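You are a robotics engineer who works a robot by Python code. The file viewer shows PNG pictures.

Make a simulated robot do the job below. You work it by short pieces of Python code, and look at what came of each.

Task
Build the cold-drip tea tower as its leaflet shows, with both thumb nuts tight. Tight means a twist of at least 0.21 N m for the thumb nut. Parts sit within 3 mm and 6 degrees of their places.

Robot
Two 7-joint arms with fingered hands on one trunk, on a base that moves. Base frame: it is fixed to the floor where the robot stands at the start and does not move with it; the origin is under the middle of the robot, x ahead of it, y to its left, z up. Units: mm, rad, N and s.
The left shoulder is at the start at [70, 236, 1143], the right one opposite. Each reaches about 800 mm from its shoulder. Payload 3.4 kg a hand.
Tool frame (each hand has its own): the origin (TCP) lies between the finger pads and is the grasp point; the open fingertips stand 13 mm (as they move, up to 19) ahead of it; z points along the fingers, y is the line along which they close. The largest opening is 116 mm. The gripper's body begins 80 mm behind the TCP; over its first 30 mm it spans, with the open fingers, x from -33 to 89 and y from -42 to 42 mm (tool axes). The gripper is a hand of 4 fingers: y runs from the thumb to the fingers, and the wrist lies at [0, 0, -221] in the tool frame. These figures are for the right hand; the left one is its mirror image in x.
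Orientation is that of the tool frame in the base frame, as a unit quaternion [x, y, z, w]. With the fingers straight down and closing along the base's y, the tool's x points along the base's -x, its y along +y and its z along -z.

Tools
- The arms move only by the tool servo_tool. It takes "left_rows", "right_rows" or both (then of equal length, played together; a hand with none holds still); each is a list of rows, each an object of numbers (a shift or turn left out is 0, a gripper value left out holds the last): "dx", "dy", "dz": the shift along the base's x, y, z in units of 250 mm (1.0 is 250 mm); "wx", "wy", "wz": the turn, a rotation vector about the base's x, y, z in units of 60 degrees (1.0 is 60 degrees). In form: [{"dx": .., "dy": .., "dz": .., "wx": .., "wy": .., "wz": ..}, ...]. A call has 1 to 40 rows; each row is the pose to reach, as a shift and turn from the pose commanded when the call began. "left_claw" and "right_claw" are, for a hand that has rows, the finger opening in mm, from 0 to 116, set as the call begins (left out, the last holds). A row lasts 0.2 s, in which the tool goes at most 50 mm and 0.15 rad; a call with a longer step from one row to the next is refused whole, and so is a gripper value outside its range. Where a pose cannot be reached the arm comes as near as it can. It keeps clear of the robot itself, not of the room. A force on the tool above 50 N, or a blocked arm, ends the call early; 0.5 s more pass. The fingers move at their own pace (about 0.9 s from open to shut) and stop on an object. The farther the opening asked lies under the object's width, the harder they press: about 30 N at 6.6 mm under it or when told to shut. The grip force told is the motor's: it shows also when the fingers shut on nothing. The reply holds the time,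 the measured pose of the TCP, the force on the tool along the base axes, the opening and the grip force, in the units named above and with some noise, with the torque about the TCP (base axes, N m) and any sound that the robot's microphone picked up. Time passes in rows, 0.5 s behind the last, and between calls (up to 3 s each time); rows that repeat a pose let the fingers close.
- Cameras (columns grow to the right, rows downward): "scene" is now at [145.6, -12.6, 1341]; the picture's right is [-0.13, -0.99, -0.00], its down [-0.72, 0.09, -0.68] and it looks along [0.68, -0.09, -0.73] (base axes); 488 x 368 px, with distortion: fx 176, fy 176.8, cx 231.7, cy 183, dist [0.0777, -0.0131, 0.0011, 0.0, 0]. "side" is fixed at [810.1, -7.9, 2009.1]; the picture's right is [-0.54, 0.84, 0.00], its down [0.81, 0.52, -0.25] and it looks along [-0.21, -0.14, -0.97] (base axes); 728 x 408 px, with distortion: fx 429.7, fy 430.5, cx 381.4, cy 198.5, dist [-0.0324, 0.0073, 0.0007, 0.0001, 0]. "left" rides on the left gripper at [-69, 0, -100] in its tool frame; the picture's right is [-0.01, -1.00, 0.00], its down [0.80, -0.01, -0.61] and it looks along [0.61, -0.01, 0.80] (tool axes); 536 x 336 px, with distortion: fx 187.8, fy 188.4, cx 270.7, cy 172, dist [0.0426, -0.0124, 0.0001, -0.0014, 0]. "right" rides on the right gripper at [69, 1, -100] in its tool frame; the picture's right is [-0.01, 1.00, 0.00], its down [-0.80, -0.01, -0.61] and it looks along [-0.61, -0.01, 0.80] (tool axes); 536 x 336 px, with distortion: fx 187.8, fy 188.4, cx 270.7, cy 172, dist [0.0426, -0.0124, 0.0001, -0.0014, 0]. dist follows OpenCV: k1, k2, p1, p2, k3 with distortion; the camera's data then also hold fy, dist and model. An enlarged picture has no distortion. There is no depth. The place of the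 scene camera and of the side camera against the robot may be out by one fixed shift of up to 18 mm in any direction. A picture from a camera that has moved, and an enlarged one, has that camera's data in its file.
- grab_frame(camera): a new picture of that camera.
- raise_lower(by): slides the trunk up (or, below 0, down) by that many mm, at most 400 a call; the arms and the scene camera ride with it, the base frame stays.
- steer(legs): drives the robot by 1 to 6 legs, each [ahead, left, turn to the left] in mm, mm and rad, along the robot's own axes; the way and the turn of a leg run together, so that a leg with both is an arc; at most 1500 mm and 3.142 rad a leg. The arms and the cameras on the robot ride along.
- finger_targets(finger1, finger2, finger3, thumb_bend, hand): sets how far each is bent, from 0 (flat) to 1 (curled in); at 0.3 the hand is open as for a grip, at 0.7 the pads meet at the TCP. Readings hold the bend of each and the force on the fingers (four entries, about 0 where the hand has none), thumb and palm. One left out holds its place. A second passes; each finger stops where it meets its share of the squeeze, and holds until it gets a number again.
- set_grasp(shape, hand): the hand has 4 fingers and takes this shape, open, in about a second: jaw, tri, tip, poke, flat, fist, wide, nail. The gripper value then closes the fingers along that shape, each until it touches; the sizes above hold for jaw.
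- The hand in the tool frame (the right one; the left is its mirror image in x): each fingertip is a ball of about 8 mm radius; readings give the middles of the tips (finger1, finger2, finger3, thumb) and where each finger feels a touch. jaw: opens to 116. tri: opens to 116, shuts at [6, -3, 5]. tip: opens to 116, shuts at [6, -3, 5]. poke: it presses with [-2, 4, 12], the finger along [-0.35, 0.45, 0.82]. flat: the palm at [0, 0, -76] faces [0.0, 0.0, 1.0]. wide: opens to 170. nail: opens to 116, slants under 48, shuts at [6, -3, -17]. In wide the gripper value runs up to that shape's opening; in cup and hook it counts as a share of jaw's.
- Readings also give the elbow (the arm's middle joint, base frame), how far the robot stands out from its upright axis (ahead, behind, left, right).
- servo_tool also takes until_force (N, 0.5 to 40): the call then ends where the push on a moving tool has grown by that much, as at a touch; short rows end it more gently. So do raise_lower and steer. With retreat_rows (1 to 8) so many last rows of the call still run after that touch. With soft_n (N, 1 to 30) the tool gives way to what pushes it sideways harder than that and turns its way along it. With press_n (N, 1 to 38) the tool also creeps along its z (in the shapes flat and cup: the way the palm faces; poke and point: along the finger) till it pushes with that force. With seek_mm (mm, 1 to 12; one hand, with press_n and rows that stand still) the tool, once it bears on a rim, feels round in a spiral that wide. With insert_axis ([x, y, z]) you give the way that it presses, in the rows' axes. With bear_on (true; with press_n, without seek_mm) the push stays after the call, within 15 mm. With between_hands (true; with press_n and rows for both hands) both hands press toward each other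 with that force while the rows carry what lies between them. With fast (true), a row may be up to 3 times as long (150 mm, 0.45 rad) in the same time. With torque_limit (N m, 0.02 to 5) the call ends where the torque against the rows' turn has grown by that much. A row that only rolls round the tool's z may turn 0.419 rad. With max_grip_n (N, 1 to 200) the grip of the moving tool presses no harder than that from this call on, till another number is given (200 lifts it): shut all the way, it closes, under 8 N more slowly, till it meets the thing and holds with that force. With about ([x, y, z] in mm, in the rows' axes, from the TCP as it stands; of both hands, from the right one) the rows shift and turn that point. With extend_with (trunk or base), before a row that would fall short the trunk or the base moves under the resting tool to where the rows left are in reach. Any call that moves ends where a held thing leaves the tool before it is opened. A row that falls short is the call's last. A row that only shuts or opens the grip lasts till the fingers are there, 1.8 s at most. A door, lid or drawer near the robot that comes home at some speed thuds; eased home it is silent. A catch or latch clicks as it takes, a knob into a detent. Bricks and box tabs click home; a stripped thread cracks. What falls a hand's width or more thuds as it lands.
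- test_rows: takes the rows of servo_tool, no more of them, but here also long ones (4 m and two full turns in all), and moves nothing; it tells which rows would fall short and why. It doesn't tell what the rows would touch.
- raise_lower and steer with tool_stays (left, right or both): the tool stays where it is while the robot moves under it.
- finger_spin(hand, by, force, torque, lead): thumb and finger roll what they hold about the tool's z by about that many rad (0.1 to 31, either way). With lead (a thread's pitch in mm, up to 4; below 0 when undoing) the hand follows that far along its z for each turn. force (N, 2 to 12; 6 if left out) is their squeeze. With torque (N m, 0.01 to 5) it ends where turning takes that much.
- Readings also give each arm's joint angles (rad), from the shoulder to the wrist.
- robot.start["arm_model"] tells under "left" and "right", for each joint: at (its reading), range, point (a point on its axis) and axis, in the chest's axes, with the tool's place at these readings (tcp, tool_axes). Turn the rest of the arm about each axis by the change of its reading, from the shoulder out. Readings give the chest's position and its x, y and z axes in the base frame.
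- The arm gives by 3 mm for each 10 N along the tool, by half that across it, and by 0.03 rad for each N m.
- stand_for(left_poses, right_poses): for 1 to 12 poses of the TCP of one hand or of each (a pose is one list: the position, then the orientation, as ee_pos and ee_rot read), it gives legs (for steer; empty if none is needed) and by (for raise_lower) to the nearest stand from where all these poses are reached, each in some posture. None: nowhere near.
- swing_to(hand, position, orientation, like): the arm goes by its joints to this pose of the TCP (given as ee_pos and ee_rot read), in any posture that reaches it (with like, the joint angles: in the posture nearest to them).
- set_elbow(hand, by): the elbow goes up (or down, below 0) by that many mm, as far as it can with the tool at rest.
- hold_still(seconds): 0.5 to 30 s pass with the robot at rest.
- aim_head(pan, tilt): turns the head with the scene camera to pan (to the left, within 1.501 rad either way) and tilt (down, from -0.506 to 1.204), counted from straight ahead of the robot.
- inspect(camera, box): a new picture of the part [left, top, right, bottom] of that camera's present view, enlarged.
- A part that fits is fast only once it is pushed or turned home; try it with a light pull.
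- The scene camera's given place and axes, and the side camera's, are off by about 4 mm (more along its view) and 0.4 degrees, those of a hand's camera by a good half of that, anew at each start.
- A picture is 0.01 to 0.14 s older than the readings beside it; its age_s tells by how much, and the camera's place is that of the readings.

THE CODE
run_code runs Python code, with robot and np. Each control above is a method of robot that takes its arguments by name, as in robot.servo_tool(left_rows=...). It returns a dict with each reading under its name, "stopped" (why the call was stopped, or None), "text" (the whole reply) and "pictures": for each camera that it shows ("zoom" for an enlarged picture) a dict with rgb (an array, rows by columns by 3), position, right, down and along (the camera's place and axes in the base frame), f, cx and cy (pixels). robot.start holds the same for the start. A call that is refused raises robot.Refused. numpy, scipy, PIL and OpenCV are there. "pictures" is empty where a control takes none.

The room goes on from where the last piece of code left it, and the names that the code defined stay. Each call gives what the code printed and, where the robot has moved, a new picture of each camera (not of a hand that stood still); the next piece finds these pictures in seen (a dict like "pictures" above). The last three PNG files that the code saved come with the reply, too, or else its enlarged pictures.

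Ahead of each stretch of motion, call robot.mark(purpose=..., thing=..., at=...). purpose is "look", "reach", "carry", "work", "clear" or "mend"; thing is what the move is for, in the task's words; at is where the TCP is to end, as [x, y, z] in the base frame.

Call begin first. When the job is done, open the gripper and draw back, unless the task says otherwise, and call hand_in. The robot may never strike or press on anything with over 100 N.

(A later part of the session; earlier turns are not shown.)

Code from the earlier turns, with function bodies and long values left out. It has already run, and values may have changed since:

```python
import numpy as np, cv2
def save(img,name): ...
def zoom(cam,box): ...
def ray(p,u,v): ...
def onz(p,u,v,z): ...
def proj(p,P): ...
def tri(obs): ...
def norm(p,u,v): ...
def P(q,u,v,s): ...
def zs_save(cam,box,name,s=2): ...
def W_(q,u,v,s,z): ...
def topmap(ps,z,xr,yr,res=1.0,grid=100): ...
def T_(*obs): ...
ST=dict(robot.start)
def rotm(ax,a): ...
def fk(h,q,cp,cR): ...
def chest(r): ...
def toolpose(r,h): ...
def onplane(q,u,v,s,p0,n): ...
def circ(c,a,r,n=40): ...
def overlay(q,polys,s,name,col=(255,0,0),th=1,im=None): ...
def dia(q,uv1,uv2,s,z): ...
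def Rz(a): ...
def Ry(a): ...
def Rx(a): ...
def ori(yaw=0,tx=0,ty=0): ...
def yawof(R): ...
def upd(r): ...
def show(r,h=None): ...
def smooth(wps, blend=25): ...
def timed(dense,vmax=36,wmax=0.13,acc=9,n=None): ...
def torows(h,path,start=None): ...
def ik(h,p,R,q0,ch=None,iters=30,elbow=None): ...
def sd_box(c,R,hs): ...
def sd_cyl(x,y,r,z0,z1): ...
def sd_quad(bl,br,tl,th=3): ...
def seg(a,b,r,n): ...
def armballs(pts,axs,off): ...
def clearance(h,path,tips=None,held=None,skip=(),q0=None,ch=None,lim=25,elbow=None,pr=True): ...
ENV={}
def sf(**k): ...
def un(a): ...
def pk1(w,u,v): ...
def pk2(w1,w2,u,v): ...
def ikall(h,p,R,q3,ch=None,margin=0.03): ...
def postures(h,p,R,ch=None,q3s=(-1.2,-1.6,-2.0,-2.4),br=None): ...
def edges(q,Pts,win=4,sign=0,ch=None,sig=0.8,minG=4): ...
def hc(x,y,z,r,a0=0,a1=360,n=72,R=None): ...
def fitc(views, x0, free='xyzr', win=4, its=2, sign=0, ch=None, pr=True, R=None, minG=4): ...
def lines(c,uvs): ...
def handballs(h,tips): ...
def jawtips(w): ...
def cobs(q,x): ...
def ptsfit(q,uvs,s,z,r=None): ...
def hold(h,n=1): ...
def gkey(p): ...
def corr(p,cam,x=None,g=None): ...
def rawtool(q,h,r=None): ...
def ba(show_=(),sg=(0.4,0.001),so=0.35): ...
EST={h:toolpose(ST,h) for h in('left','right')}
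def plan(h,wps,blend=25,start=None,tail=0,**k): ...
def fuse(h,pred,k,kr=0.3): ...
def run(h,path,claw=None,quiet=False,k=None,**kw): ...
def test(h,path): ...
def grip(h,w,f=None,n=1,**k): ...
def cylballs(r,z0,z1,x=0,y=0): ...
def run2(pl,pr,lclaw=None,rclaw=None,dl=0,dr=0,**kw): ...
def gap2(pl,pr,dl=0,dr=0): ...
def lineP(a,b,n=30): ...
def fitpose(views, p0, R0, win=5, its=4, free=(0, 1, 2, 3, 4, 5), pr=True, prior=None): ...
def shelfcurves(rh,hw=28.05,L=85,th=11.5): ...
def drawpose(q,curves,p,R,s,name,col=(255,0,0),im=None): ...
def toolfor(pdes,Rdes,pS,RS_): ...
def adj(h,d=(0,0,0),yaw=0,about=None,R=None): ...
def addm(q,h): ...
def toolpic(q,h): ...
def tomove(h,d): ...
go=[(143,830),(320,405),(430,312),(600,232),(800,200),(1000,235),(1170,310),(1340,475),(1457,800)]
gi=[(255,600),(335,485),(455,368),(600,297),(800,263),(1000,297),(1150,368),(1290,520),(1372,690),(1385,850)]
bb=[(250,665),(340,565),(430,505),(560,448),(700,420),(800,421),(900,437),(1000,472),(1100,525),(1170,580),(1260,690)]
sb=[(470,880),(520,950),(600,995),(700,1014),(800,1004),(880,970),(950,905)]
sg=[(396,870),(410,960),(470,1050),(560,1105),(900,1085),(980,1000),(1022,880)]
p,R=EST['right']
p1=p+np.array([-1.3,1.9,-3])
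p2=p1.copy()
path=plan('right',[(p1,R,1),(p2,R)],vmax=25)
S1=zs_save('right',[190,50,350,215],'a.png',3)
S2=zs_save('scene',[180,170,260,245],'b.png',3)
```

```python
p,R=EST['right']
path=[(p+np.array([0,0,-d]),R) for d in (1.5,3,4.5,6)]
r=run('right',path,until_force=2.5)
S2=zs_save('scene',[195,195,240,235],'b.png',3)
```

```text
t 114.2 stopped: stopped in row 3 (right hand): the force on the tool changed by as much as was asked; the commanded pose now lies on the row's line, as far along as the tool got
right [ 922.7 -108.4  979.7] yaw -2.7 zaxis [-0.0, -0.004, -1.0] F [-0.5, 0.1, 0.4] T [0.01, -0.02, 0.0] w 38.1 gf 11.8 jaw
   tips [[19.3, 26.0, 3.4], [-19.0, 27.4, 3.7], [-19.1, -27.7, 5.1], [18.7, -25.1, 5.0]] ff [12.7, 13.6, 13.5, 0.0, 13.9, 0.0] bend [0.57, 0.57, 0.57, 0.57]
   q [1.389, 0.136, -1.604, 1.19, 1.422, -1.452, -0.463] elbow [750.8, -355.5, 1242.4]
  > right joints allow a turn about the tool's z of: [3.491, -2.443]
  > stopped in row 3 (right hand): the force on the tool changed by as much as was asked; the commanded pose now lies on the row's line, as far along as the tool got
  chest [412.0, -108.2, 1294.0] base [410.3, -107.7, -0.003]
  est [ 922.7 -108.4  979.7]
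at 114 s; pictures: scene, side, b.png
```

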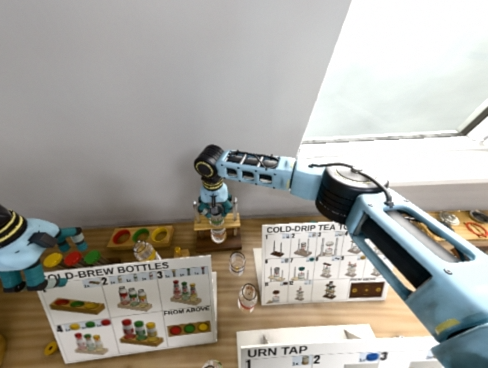

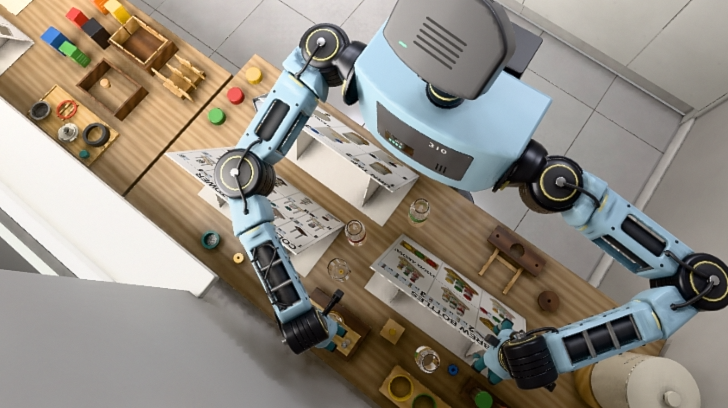

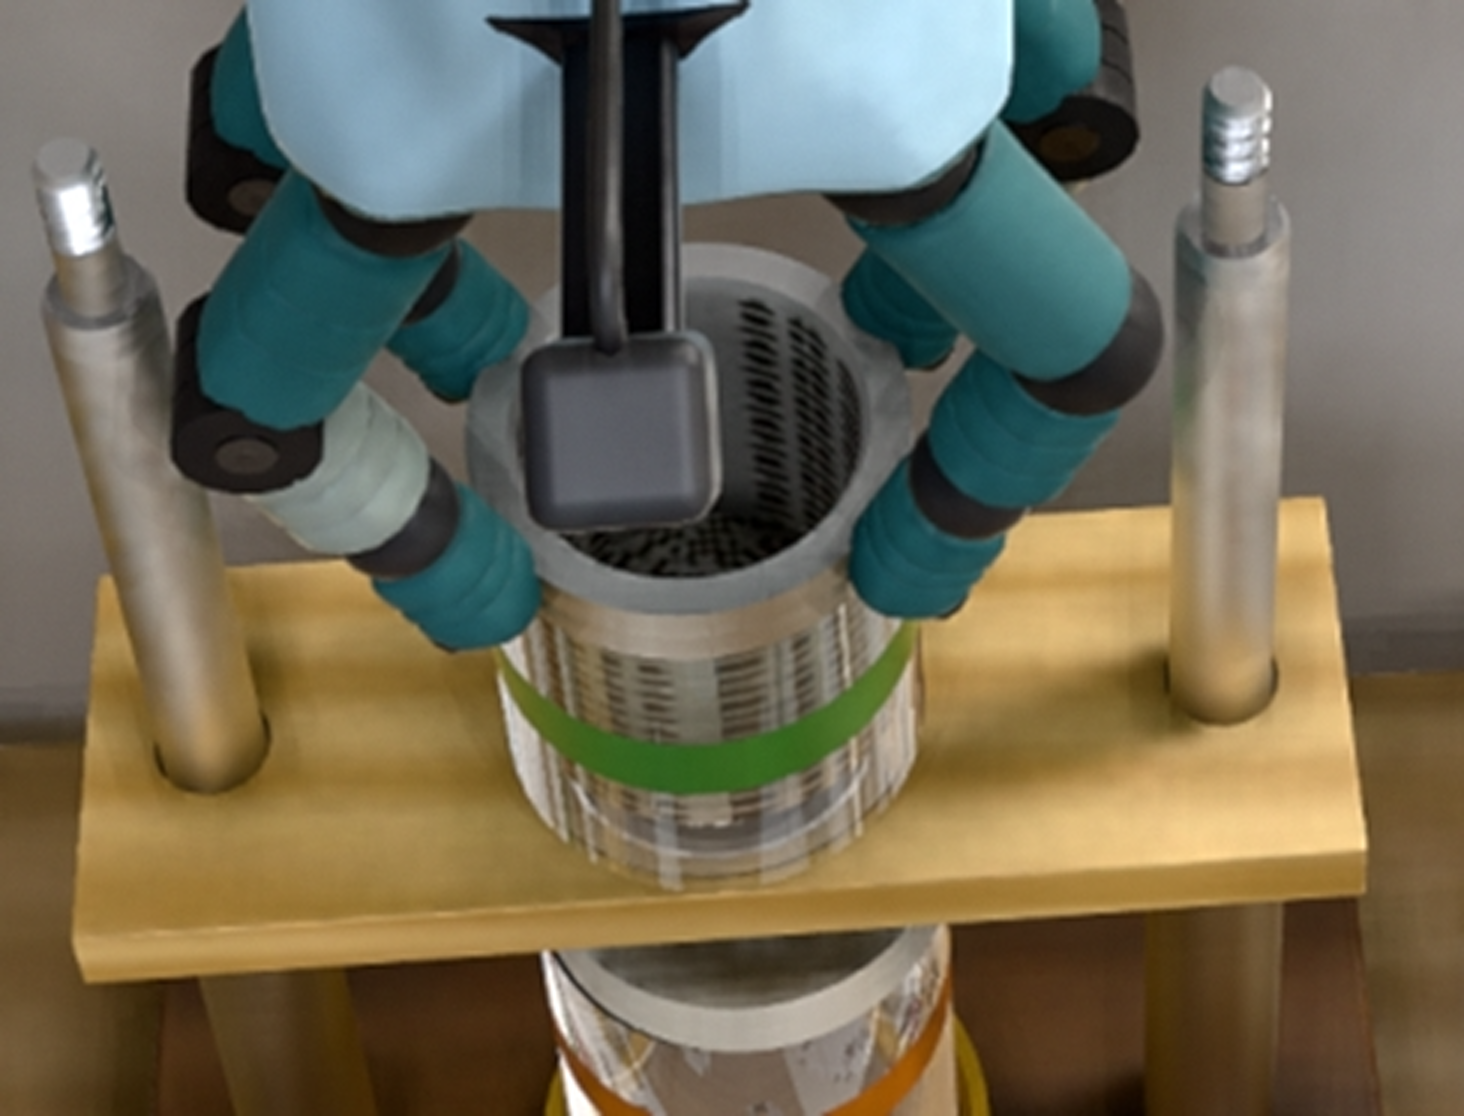

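```python
ENV['green']=sd_cyl(924.7,-107.7,28.5,914,982)
for t in (3,4,5,6,7):
    print('tilt',t);postures('right',[919.4,-537.5,781],ori(-90,0,-t))
p,R=EST['right']
def tealpath(t,x=880,zh=880):
    Rg=ori(-90,0,-t);g=np.array([919.4,-537.5,781.])
    return plan('right',[(np.array([p[0],p[1],1085.]),R,40),(np.array([x,-537.5,1090.]),ori(-90),60),(np.array([x+5,-537.5,900.]),ori(-90,0,-t/2),40),(g-Rg[:,2]*45,Rg)])
for t in (4,5,6):
    pa=tealpath(t);Q,_=clearance('right',pa,tips=jawtips(54),skip=('green',));print(test('right',pa))
print(ori(-90,0,-5).round(3))
```

```text
tilt 3
    [0.82, 0.74, -1.2, 0.79, 1.3, -1.03, 0.0] [ 644. -511. 1152.] [(-4, 'forearm', 'leafT'), (4, 'wrist', 'sill')]
    [0.99, 0.76, -1.6, 0.79, 1.58, -0.91, 0.02] [ 657. -514. 1174.] [(4, 'wrist', 'sill'), (8, 'forearm', 'leafT')]
    [1.15, 0.74, -2.0, 0.79, 1.88, -0.8, -0.0] [ 673. -510. 1195.] [(5, 'wrist', 'sill'), (18, 'forearm', 'leafT')]
    [1.3, 0.66, -2.4, 0.79, 2.26, -0.7, -0.09] [ 691. -497. 1212.] [(6, 'wrist', 'sill'), (28, 'forearm', 'leafT')]
tilt 4
    [0.81, 0.76, -1.2, 0.82, 1.29, -1.01, 0.02] [ 640. -515. 1153.] [(-5, 'forearm', 'leafT'), (8, 'wrist', 'sill')]
    [0.98, 0.78, -1.6, 0.82, 1.57, -0.89, 0.04] [ 654. -518. 1175.] [(6, 'forearm', 'leafT'), (7, 'wrist', 'sill')]
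    [1.16, 0.75, -2.0, 0.82, 1.86, -0.78, 0.02] [ 671. -514. 1196.] [(8, 'wrist', 'sill'), (16, 'forearm', 'leafT')]
    [1.31, 0.67, -2.4, 0.82, 2.24, -0.67, -0.07] [ 689. -501. 1215.] [(10, 'wrist', 'sill'), (26, 'forearm', 'leafT')]
tilt 5
    [0.8, 0.78, -1.2, 0.85, 1.29, -0.99, 0.03] [ 636. -519. 1153.] [(-5, 'forearm', 'leafT'), (11, 'wrist', 'sill')]
    [0.98, 0.8, -1.6, 0.85, 1.55, -0.87, 0.06] [ 651. -522. 1177.] [(3, 'forearm', 'leafT'), (11, 'wrist', 'sill')]
    [1.16, 0.77, -2.0, 0.85, 1.85, -0.75, 0.04] [ 668. -517. 1198.] [(12, 'wrist', 'sill'), (13, 'forearm', 'leafT')]
    [1.31, 0.69, -2.4, 0.85, 2.22, -0.64, -0.05] [ 687. -504. 1217.] [(14, 'wrist', 'sill'), (25, 'forearm', 'leafT')]
tilt 6
    [0.79, 0.8, -1.2, 0.88, 1.29, -0.97, 0.05] [ 633. -522. 1154.] [(-9, 'forearm', 'leafT'), (15, 'wrist', 'sill')]
    [0.97, 0.82, -1.6, 0.88, 1.54, -0.85, 0.07] [ 648. -525. 1177.] [(1, 'forearm', 'leafT'), (14, 'wrist', 'sill')]
    [1.16, 0.79, -2.0, 0.88, 1.83, -0.73, 0.05] [ 665. -521. 1200.] [(11, 'forearm', 'leafT'), (15, 'wrist', 'sill')]
    [1.32, 0.7, -2.4, 0.88, 2.19, -0.61, -0.04] [ 685. -508. 1219.] [(17, 'wrist', 'sill'), (22, 'forearm', 'leafT')]
tilt 7
    [0.78, 0.81, -1.2, 0.91, 1.28, -0.95, 0.06] [ 629. -525. 1154.] [(-12, 'forearm', 'leafT'), (18, 'wrist', 'sill')]
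    [0.97, 0.84, -1.6, 0.91, 1.53, -0.83, 0.09] [ 645. -529. 1178.] [(-1, 'forearm', 'leafT'), (18, 'wrist', 'sill')]
    [1.16, 0.8, -2.0, 0.91, 1.81, -0.71, 0.07] [ 663. -524. 1201.] [(10, 'forearm', 'leafT'), (19, 'wrist', 'sill')]
    [1.33, 0.72, -2.4, 0.91, 2.17, -0.58, -0.02] [ 684. -511. 1221.] [(19, 'forearm', 'leafT'), (21, 'wrist', 'sill')]
rows 25 ik err 0.0 q end [1.07, 0.93, -1.62, 1.06, 1.51, -0.96, 0.15] elbow [ 639.8 -546.8 1204.1]
   [(3.5, 'fingers', 'sill', 18), (6.3, 'fingers', 'postR', 0), (6.9, 'fingers', 'postL', 0), (11.8, 'wrist', 'sill', 24), (12.6, 'neck', 'sill', 24), (18.1, 'palm', 'sill', 21), (18.5, 'fingers', 'leafT', 18)]
every row is in reach
rows 25 ik err 0.0 q end [1.07, 0.95, -1.63, 1.09, 1.5, -0.94, 0.17] elbow [ 636.3 -550.1 1205.3]
   [(3.7, 'fingers', 'sill', 18), (6.3, 'fingers', 'postR', 0), (6.9, 'fingers', 'postL', 0), (16.0, 'wrist', 'sill', 24), (16.4, 'neck', 'sill', 24), (18.3, 'fingers', 'leafT', 18), (19.4, 'palm', 'sill', 21)]
every row is in reach
rows 25 ik err 0.0 q end [1.07, 0.96, -1.63, 1.12, 1.49, -0.92, 0.18] elbow [ 632.9 -553.3 1206.5]
   [(3.9, 'fingers', 'sill', 18), (6.3, 'fingers', 'postR', 0), (6.9, 'fingers', 'postL', 0), (18.2, 'fingers', 'leafT', 18), (20.1, 'neck', 'sill', 24), (20.2, 'wrist', 'sill', 24), (20.7, 'palm', 'sill', 21)]
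every row is in reach
[[-0.   1.   0.1]
 [ 1.   0.   0. ]
 [-0.   0.1 -1. ]]
at 114 s; pictures: scene, side
```

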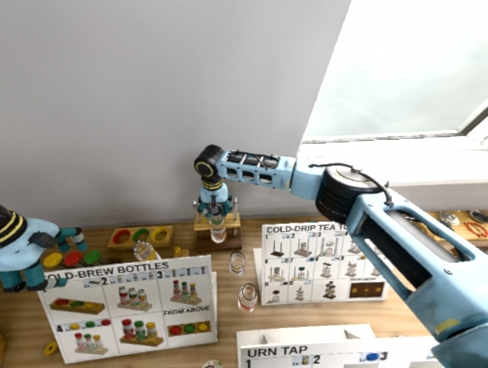

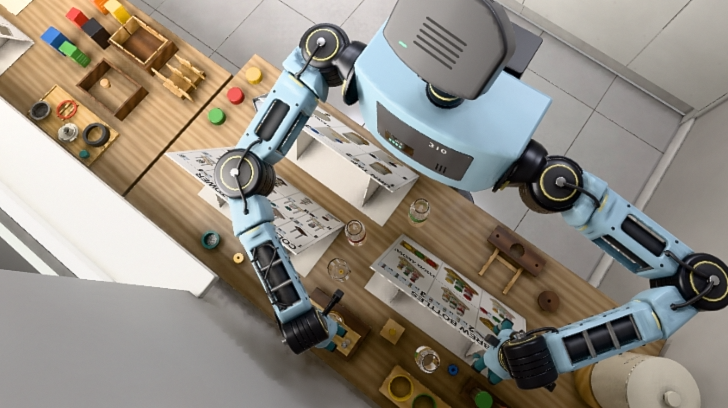

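```python
p,R=EST['right']
def tealpath(t):
    Rg=ori(-90,0,-t);g=np.array([919.4,-537.5,781.])
    return plan('right',[(np.array([p[0],p[1],1090.]),R,30),(np.array([912,-290,1090.]),ori(-70),60),(np.array([903,-340,890.]),ori(-90,0,-t),70),(np.array([905,-500,835.]),Rg,30),(g-Rg[:,2]*42,Rg)],vmax=40)
for t in (5,6):
    pa=tealpath(t);Q,_=clearance('right',pa,tips=jawtips(54),skip=('green',));print(test('right',pa))
print(np.round([q[2] for q in Q],2))
S1=zs_save('side',[190,205,270,285],'a.png',2)
overlay(S1,[hc(919.4,-537.5,780.5,25.5),hc(918.6,-438,774.5,14.5)],2,'a.png')
```

```text
rows 26 ik err 0.0 q end [1.05, 0.94, -1.6, 1.07, 1.49, -0.94, 0.16] elbow [ 636.1 -548.7 1201.6]
   [(6.3, 'fingers', 'postR', 0), (6.9, 'fingers', 'postL', 0), (15.5, 'wrist', 'sill', 25), (16.4, 'neck', 'sill', 25), (17.3, 'fingers', 'sill', 17), (19.7, 'palm', 'sill', 17), (24.3, 'fingers', 'leafT', 15)]
every row is in reach
rows 26 ik err 0.0 q end [1.04, 0.95, -1.6, 1.1, 1.48, -0.92, 0.18] elbow [ 632.7 -551.8 1202.9]
   [(6.3, 'fingers', 'postR', 0), (6.9, 'fingers', 'postL', 0), (17.6, 'fingers', 'sill', 17), (19.4, 'wrist', 'sill', 25), (20.1, 'neck', 'sill', 25), (20.9, 'palm', 'sill', 17), (23.9, 'fingers', 'leafT', 15), (24.8, 'fingers', 'teal', 25)]
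every row is in reach
[-1.6 -1.6 -1.6 -1.5 -1.5 -1.5 -1.5 -1.5 -1.5 -1.5 -1.5 -1.5 -1.5 -1.5 -1.5 -1.6 -1.6 -1.6 -1.6 -1.6 -1.6 -1.6 -1.6 -1.6 -1.6 -1.6]
at 114 s; pictures: scene, side, a.png
```

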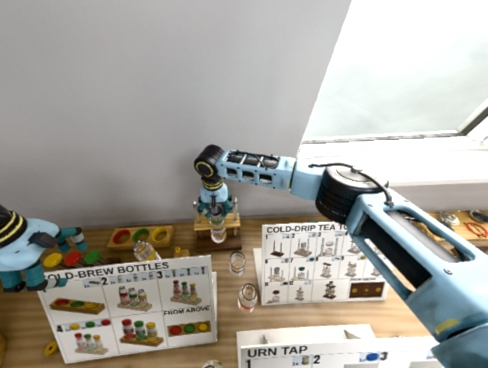

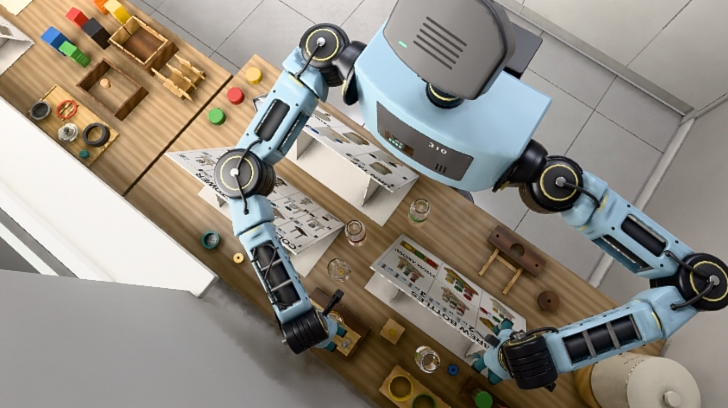

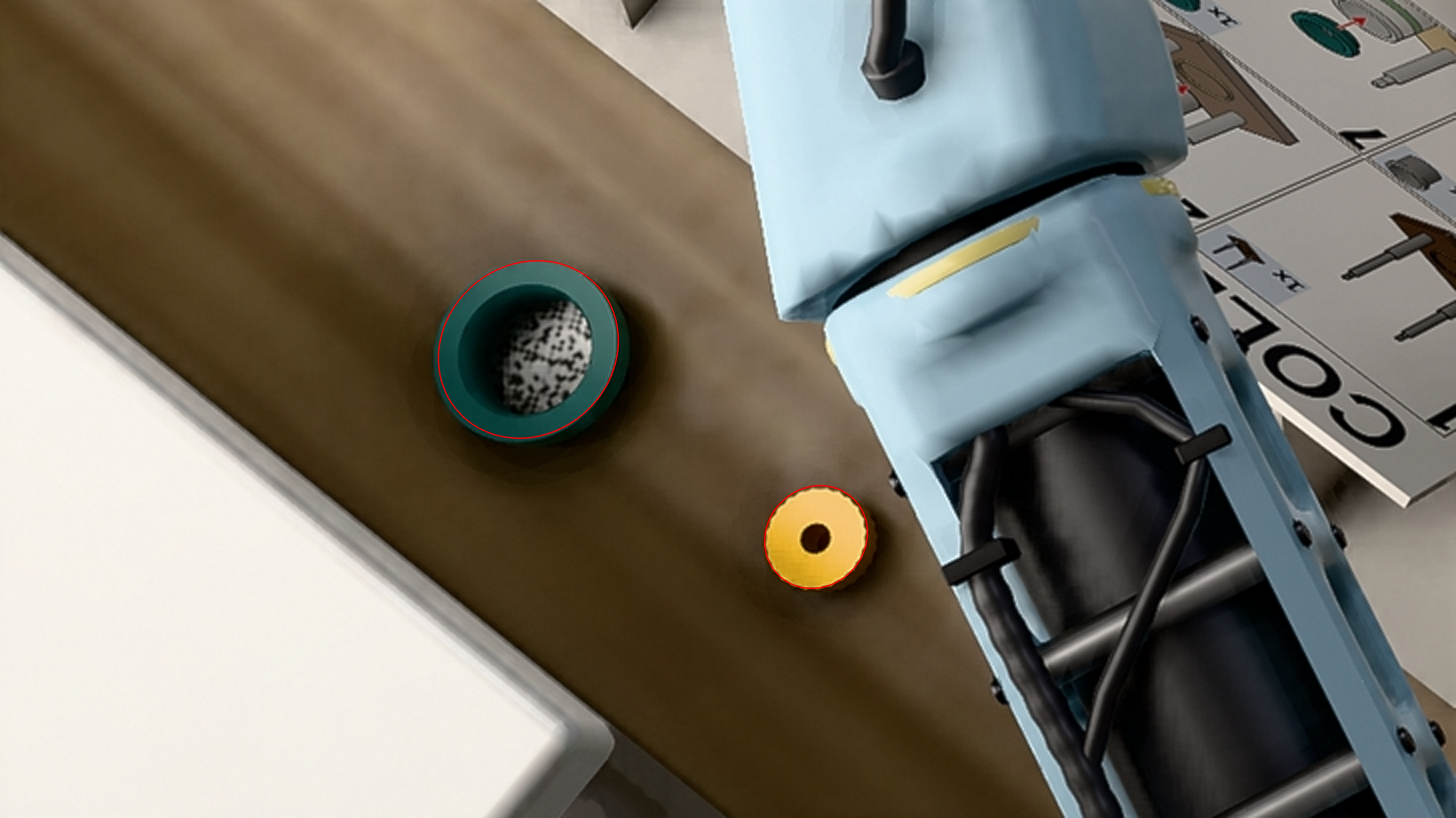

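```python
robot.mark(purpose='clear',thing='steel basket',at=[923.,-108.,1060.])
r=grip('right',54)
p,R=EST['right']
pa=tealpath(5)
robot.mark(purpose='reach',thing='teal cap',at=[919.4,-537.5,781.])
r=run('right',pa+[pa[-1]])
S1=zs_save('right',[190,50,350,215],'a.png',3)
S2=zs_save('scene',[180,170,260,245],'b.png',3)
S3=zs_save('side',[170,170,290,290],'c.png',2)
```

```text
t 115.2 stopped: None
right [ 922.4 -108.4  979.9] yaw -2.7 zaxis [-0.0, -0.004, -1.0] F [-0.2, -0.9, -0.5] T [0.02, -0.02, 0.02] w 54.8 gf 0.1 jaw
   tips [[19.4, 35.4, 3.8], [-18.8, 35.1, 3.6], [-19.8, -35.4, 3.1], [19.3, -36.5, 4.8]] ff [0.0, 0.0, 0.0, 0.1, 0.0, 0.0] bend [0.51, 0.51, 0.51, 0.51]
   q [1.389, 0.136, -1.604, 1.19, 1.422, -1.452, -0.463] elbow [750.8, -355.5, 1242.4]
  > right joints allow a turn about the tool's z of: [3.491, -2.443]
  chest [411.6, -108.4, 1294.0] base [410.3, -107.7, -0.003]
t 121.5 stopped: None
right [ 916.9 -535.8  824.5] yaw -90.1 zaxis [0.089, -0.004, -0.996] F [0.3, 0.0, 0.2] T [-0.02, -0.03, -0.01] w 54.5 gf 0.1 jaw
   tips [[19.4, 35.4, 3.8], [-18.8, 35.1, 3.6], [-19.8, -35.4, 3.1], [18.7, -35.1, 3.8]] ff [0.0, 0.1, 0.0, 0.0, 0.0, 0.0] bend [0.51, 0.51, 0.51, 0.51]
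   q [1.026, 0.949, -1.553, 1.108, 1.445, -0.958, 0.19] elbow [631.7, -550.3, 1201.2]
  > right joints allow a turn about the tool's z of: [2.793, -3.142]
  chest [411.4, -109.9, 1294.0] base [410.3, -107.7, -0.003]
  est [ 916.3 -536.6  823.7]
at 122 s; pictures: scene, right, side, a.png, b.png, c.png
```

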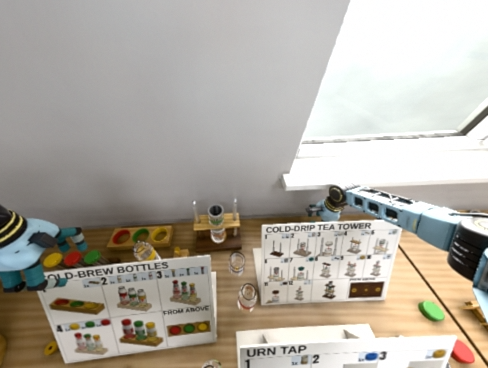

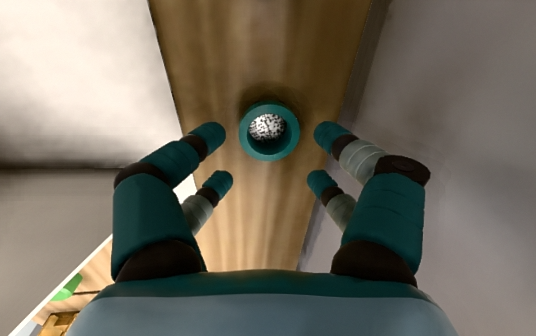

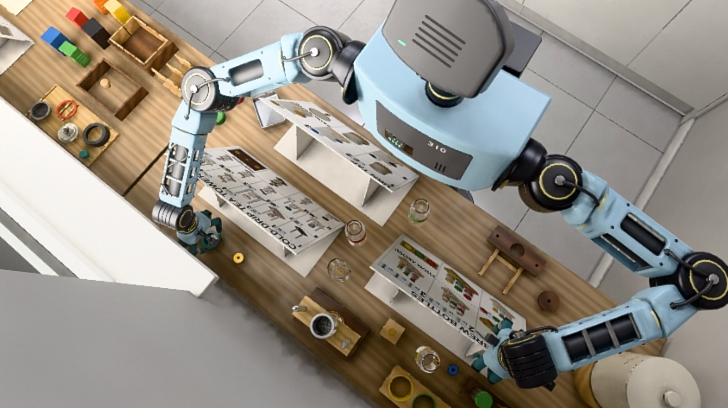

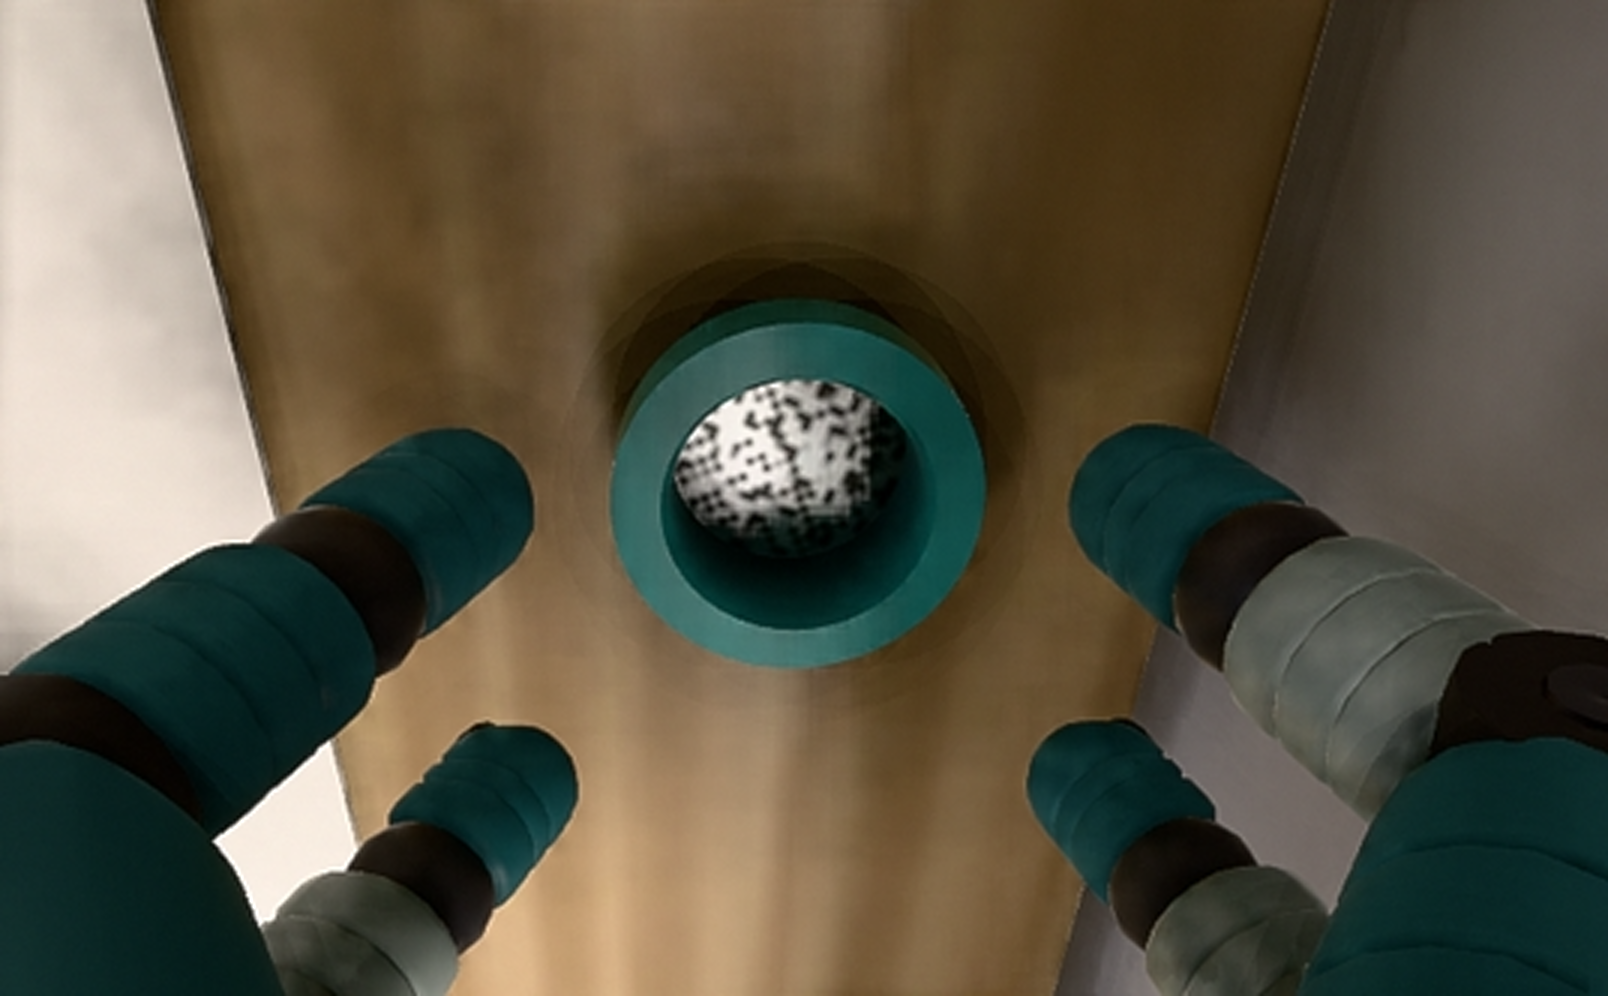

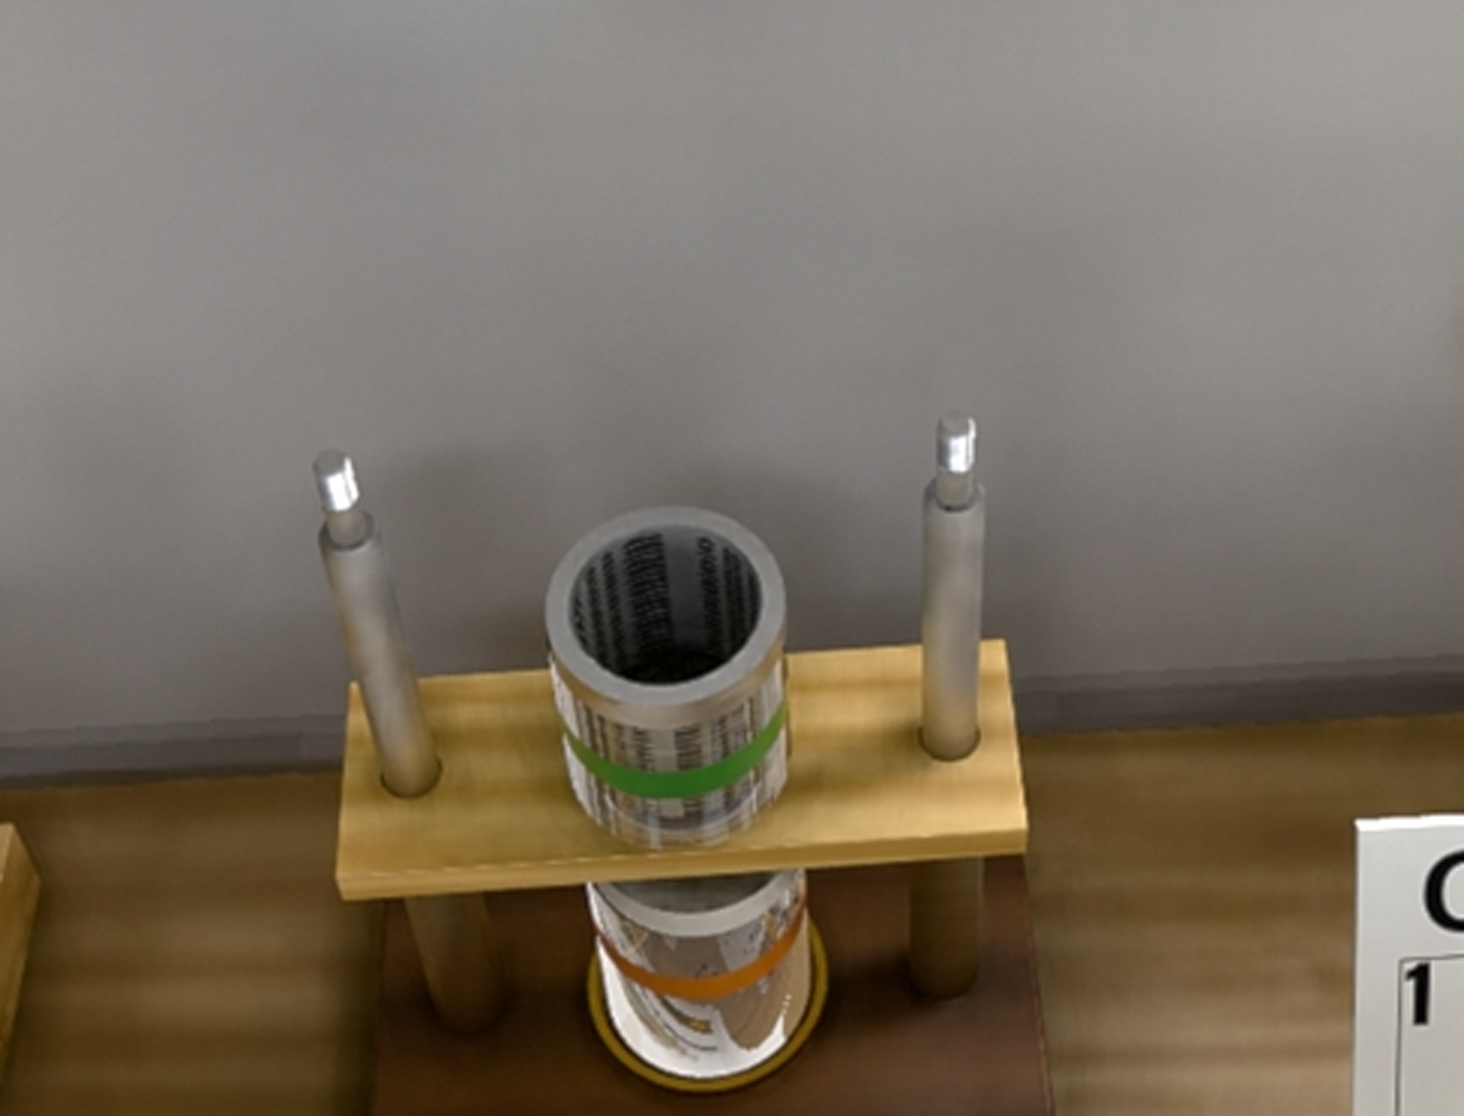

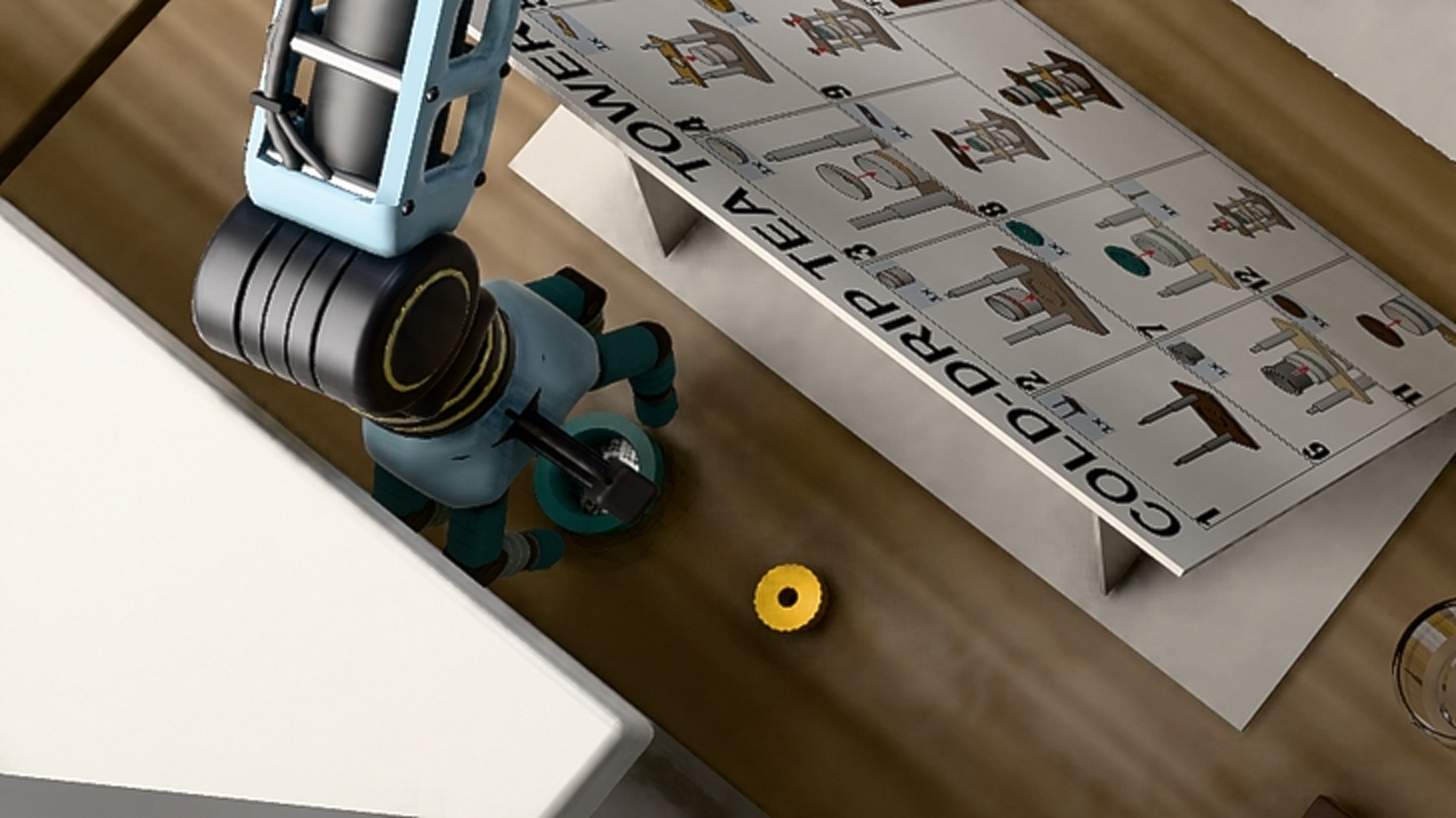

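```python
c1=fitc([(S1,[(0,360)])],[919.4,-537.5,780.5,18.7],'xyr',win=6)
c2=fitc([(S1,[(150,390)])],[*c1[:3],25.5],'xyr',win=4)
c3=fitc([(S1,[(0,360)]),(S3,[(-60,130)])],c1,'xyzr',win=3)
cb=fitc([(S2,[(0,360)])],[924,-107.7,981,22.8],'xyr',win=6)
S4=zs_save('side',[280,285,400,360],'c.png',2)
cb=fitc([(S2,[(0,360)]),(S4,[(0,360)])],[924,-107.7,981,22.8],'xyzr',win=4)
overlay(S1,[hc(*c1),hc(*c2)],3,'a.png')
L1=zs_save('scene',[288,255,340,283],'b.png',3)
L2=zs_save('scene',[335,253,387,281],'c.png',3)
```

```text
circle [920.13, -538.57, 780.5, 19.12] med res 0.12 n 83
circle [920.25, -538.21, 780.5, 26.33] med res 0.02 n 60
circle [919.93, -537.2, 783.23, 18.78] med res 0.11 n 110
circle [924.52, -107.55, 981.0, 22.4] med res 0.10 n 90
circle [923.45, -107.78, 982.87, 22.61] med res 0.09 n 169
at 122 s; pictures: a.png, b.png, c.png
```

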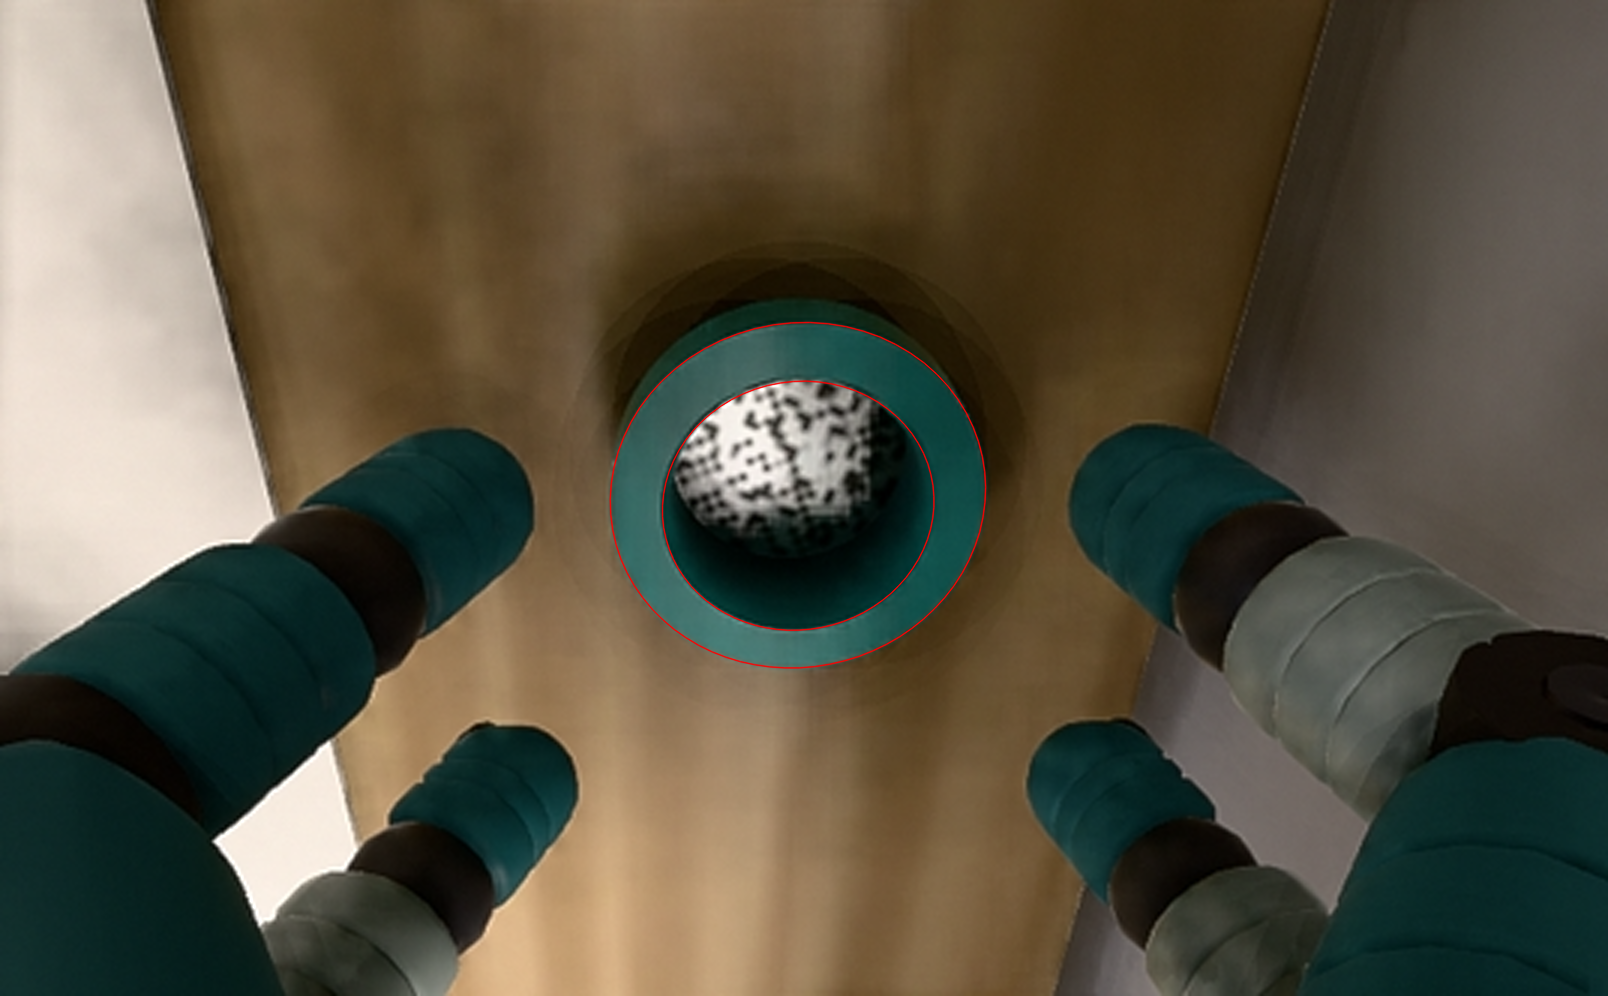

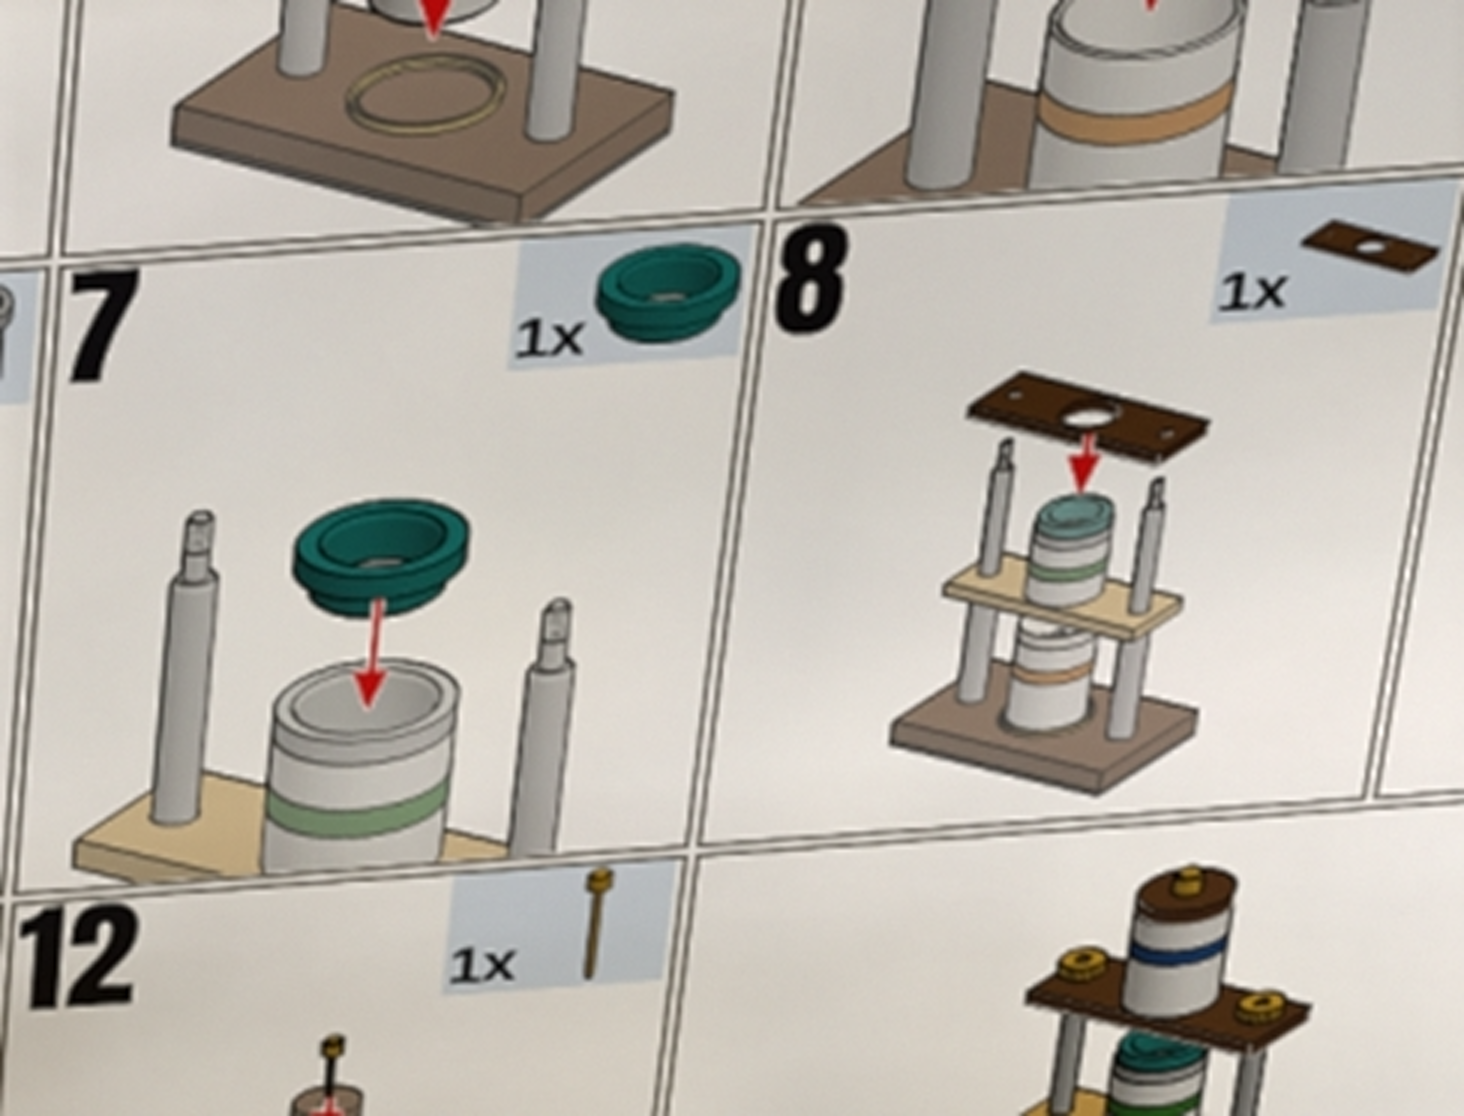

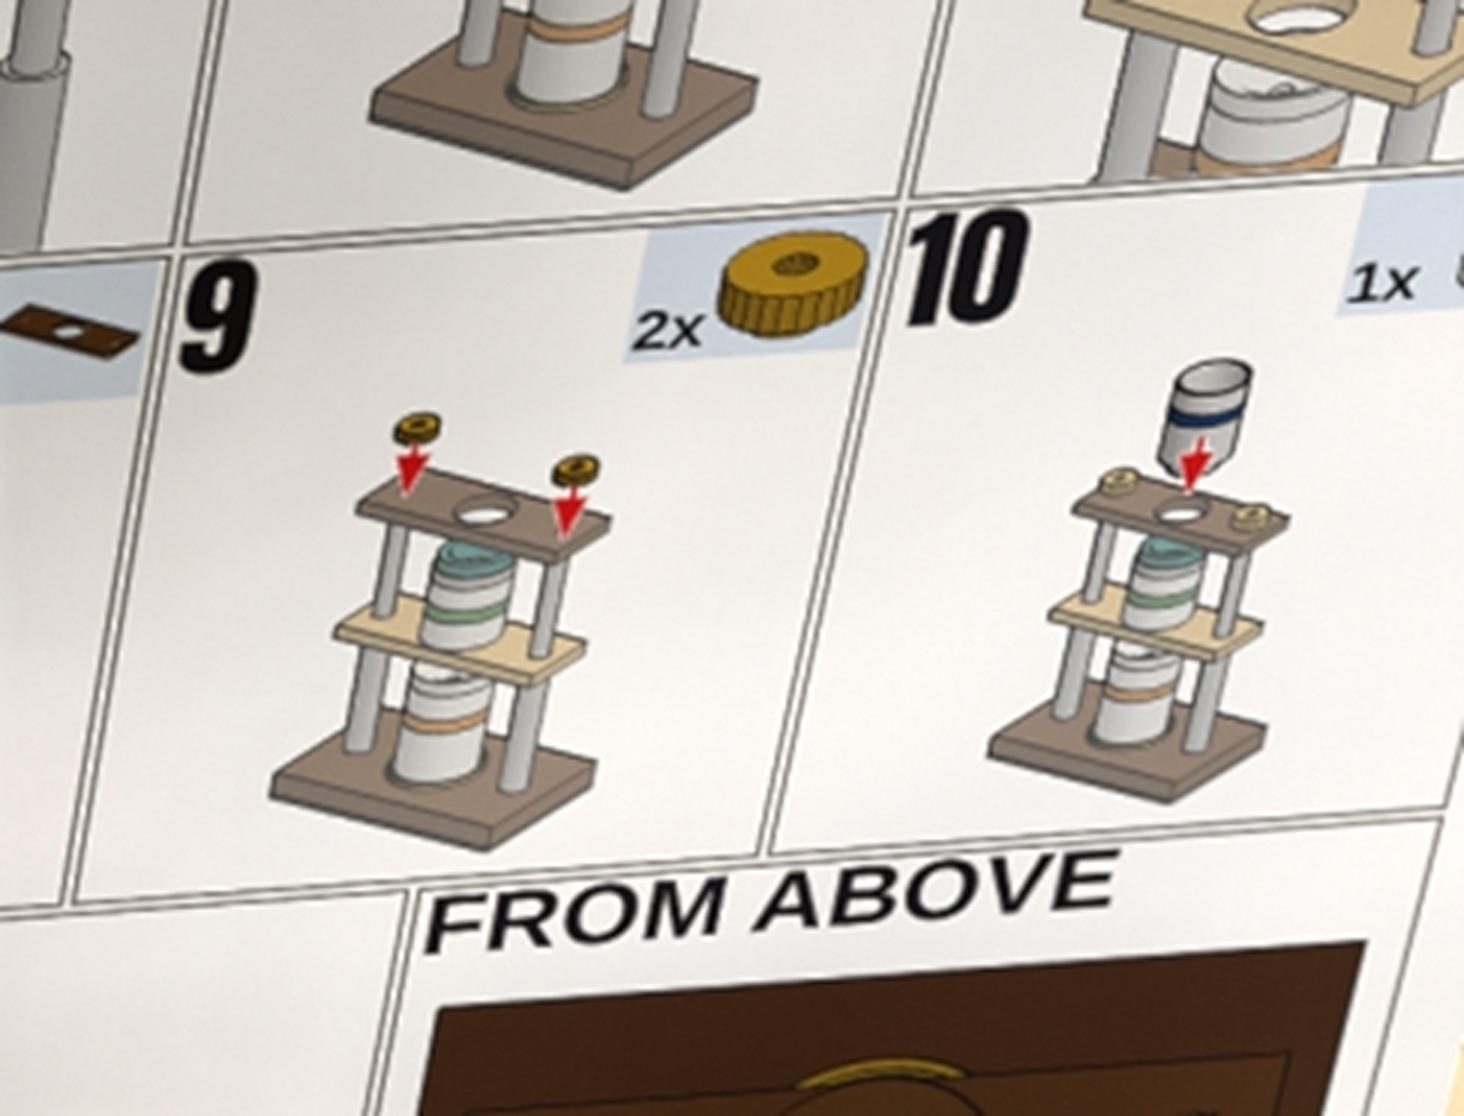

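```python
c2=fitc([(S1,[(150,390)])],[919.9,-537.0,783,25.9],'xyr',win=4)
for u,v in [(800,299),(720,315),(880,314)]:
    print([ (z,round(float(np.hypot(*(W_(S1,u,v,3,z)[:2]-c2[:2]))-c2[3]),2)) for z in (771,772,773,774,775)])
r=upd(robot.set_elbow(hand='right',by=28));show(r,'right');fuse('right',EST['right'],0.5)
g=np.array([919.6,-537.6,782.5]);Rg=ori(-90,0,-5)
pa=plan('right',[(g,Rg)],vmax=20,tail=1)
Q,_=clearance('right',pa,tips=jawtips(54))
```

```text
circle [920.06, -536.96, 783.0, 25.89] med res 0.02 n 60
[(771, -0.78), (772, -0.49), (773, -0.19), (774, 0.11), (775, 0.4)]
[(771, -0.72), (772, -0.42), (773, -0.13), (774, 0.16), (775, 0.46)]
[(771, -0.11), (772, 0.1), (773, 0.31), (774, 0.52), (775, 0.74)]
t 122.5 stopped: None
right [ 918.  -534.7  824.9] yaw -90.1 zaxis [0.09, -0.003, -0.996] F [-0.3, 0.2, -0.5] T [0.01, -0.01, 0.01] w 54.5 gf 0.1 jaw
   tips [[19.4, 35.4, 3.8], [-18.8, 35.1, 3.6], [-19.8, -35.4, 3.1], [18.7, -35.1, 3.8]] ff [0.0, 0.0, 0.0, 0.0, 0.1, 0.0] bend [0.51, 0.51, 0.51, 0.51]
   q [1.279, 0.918, -1.993, 1.108, 1.688, -0.817, 0.192] elbow [650.7, -551.5, 1229.5]
  chest [411.6, -109.7, 1294.2] base [410.3, -107.6, -0.003]
rows 5 ik err 0.0 q end [1.14, 0.78, -1.95, 0.86, 1.79, -0.77, 0.05] elbow [ 665.1 -520.7 1196.4]
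   [(1.7, 'fingers', 'table', 4), (3.3, 'fingers', 'teal', 4), (10.9, 'wrist', 'sill', 1), (13.0, 'forearm', 'leafT', 3), (15.7, 'neck', 'sill', 0)]
at 123 s; pictures: scene, side
```

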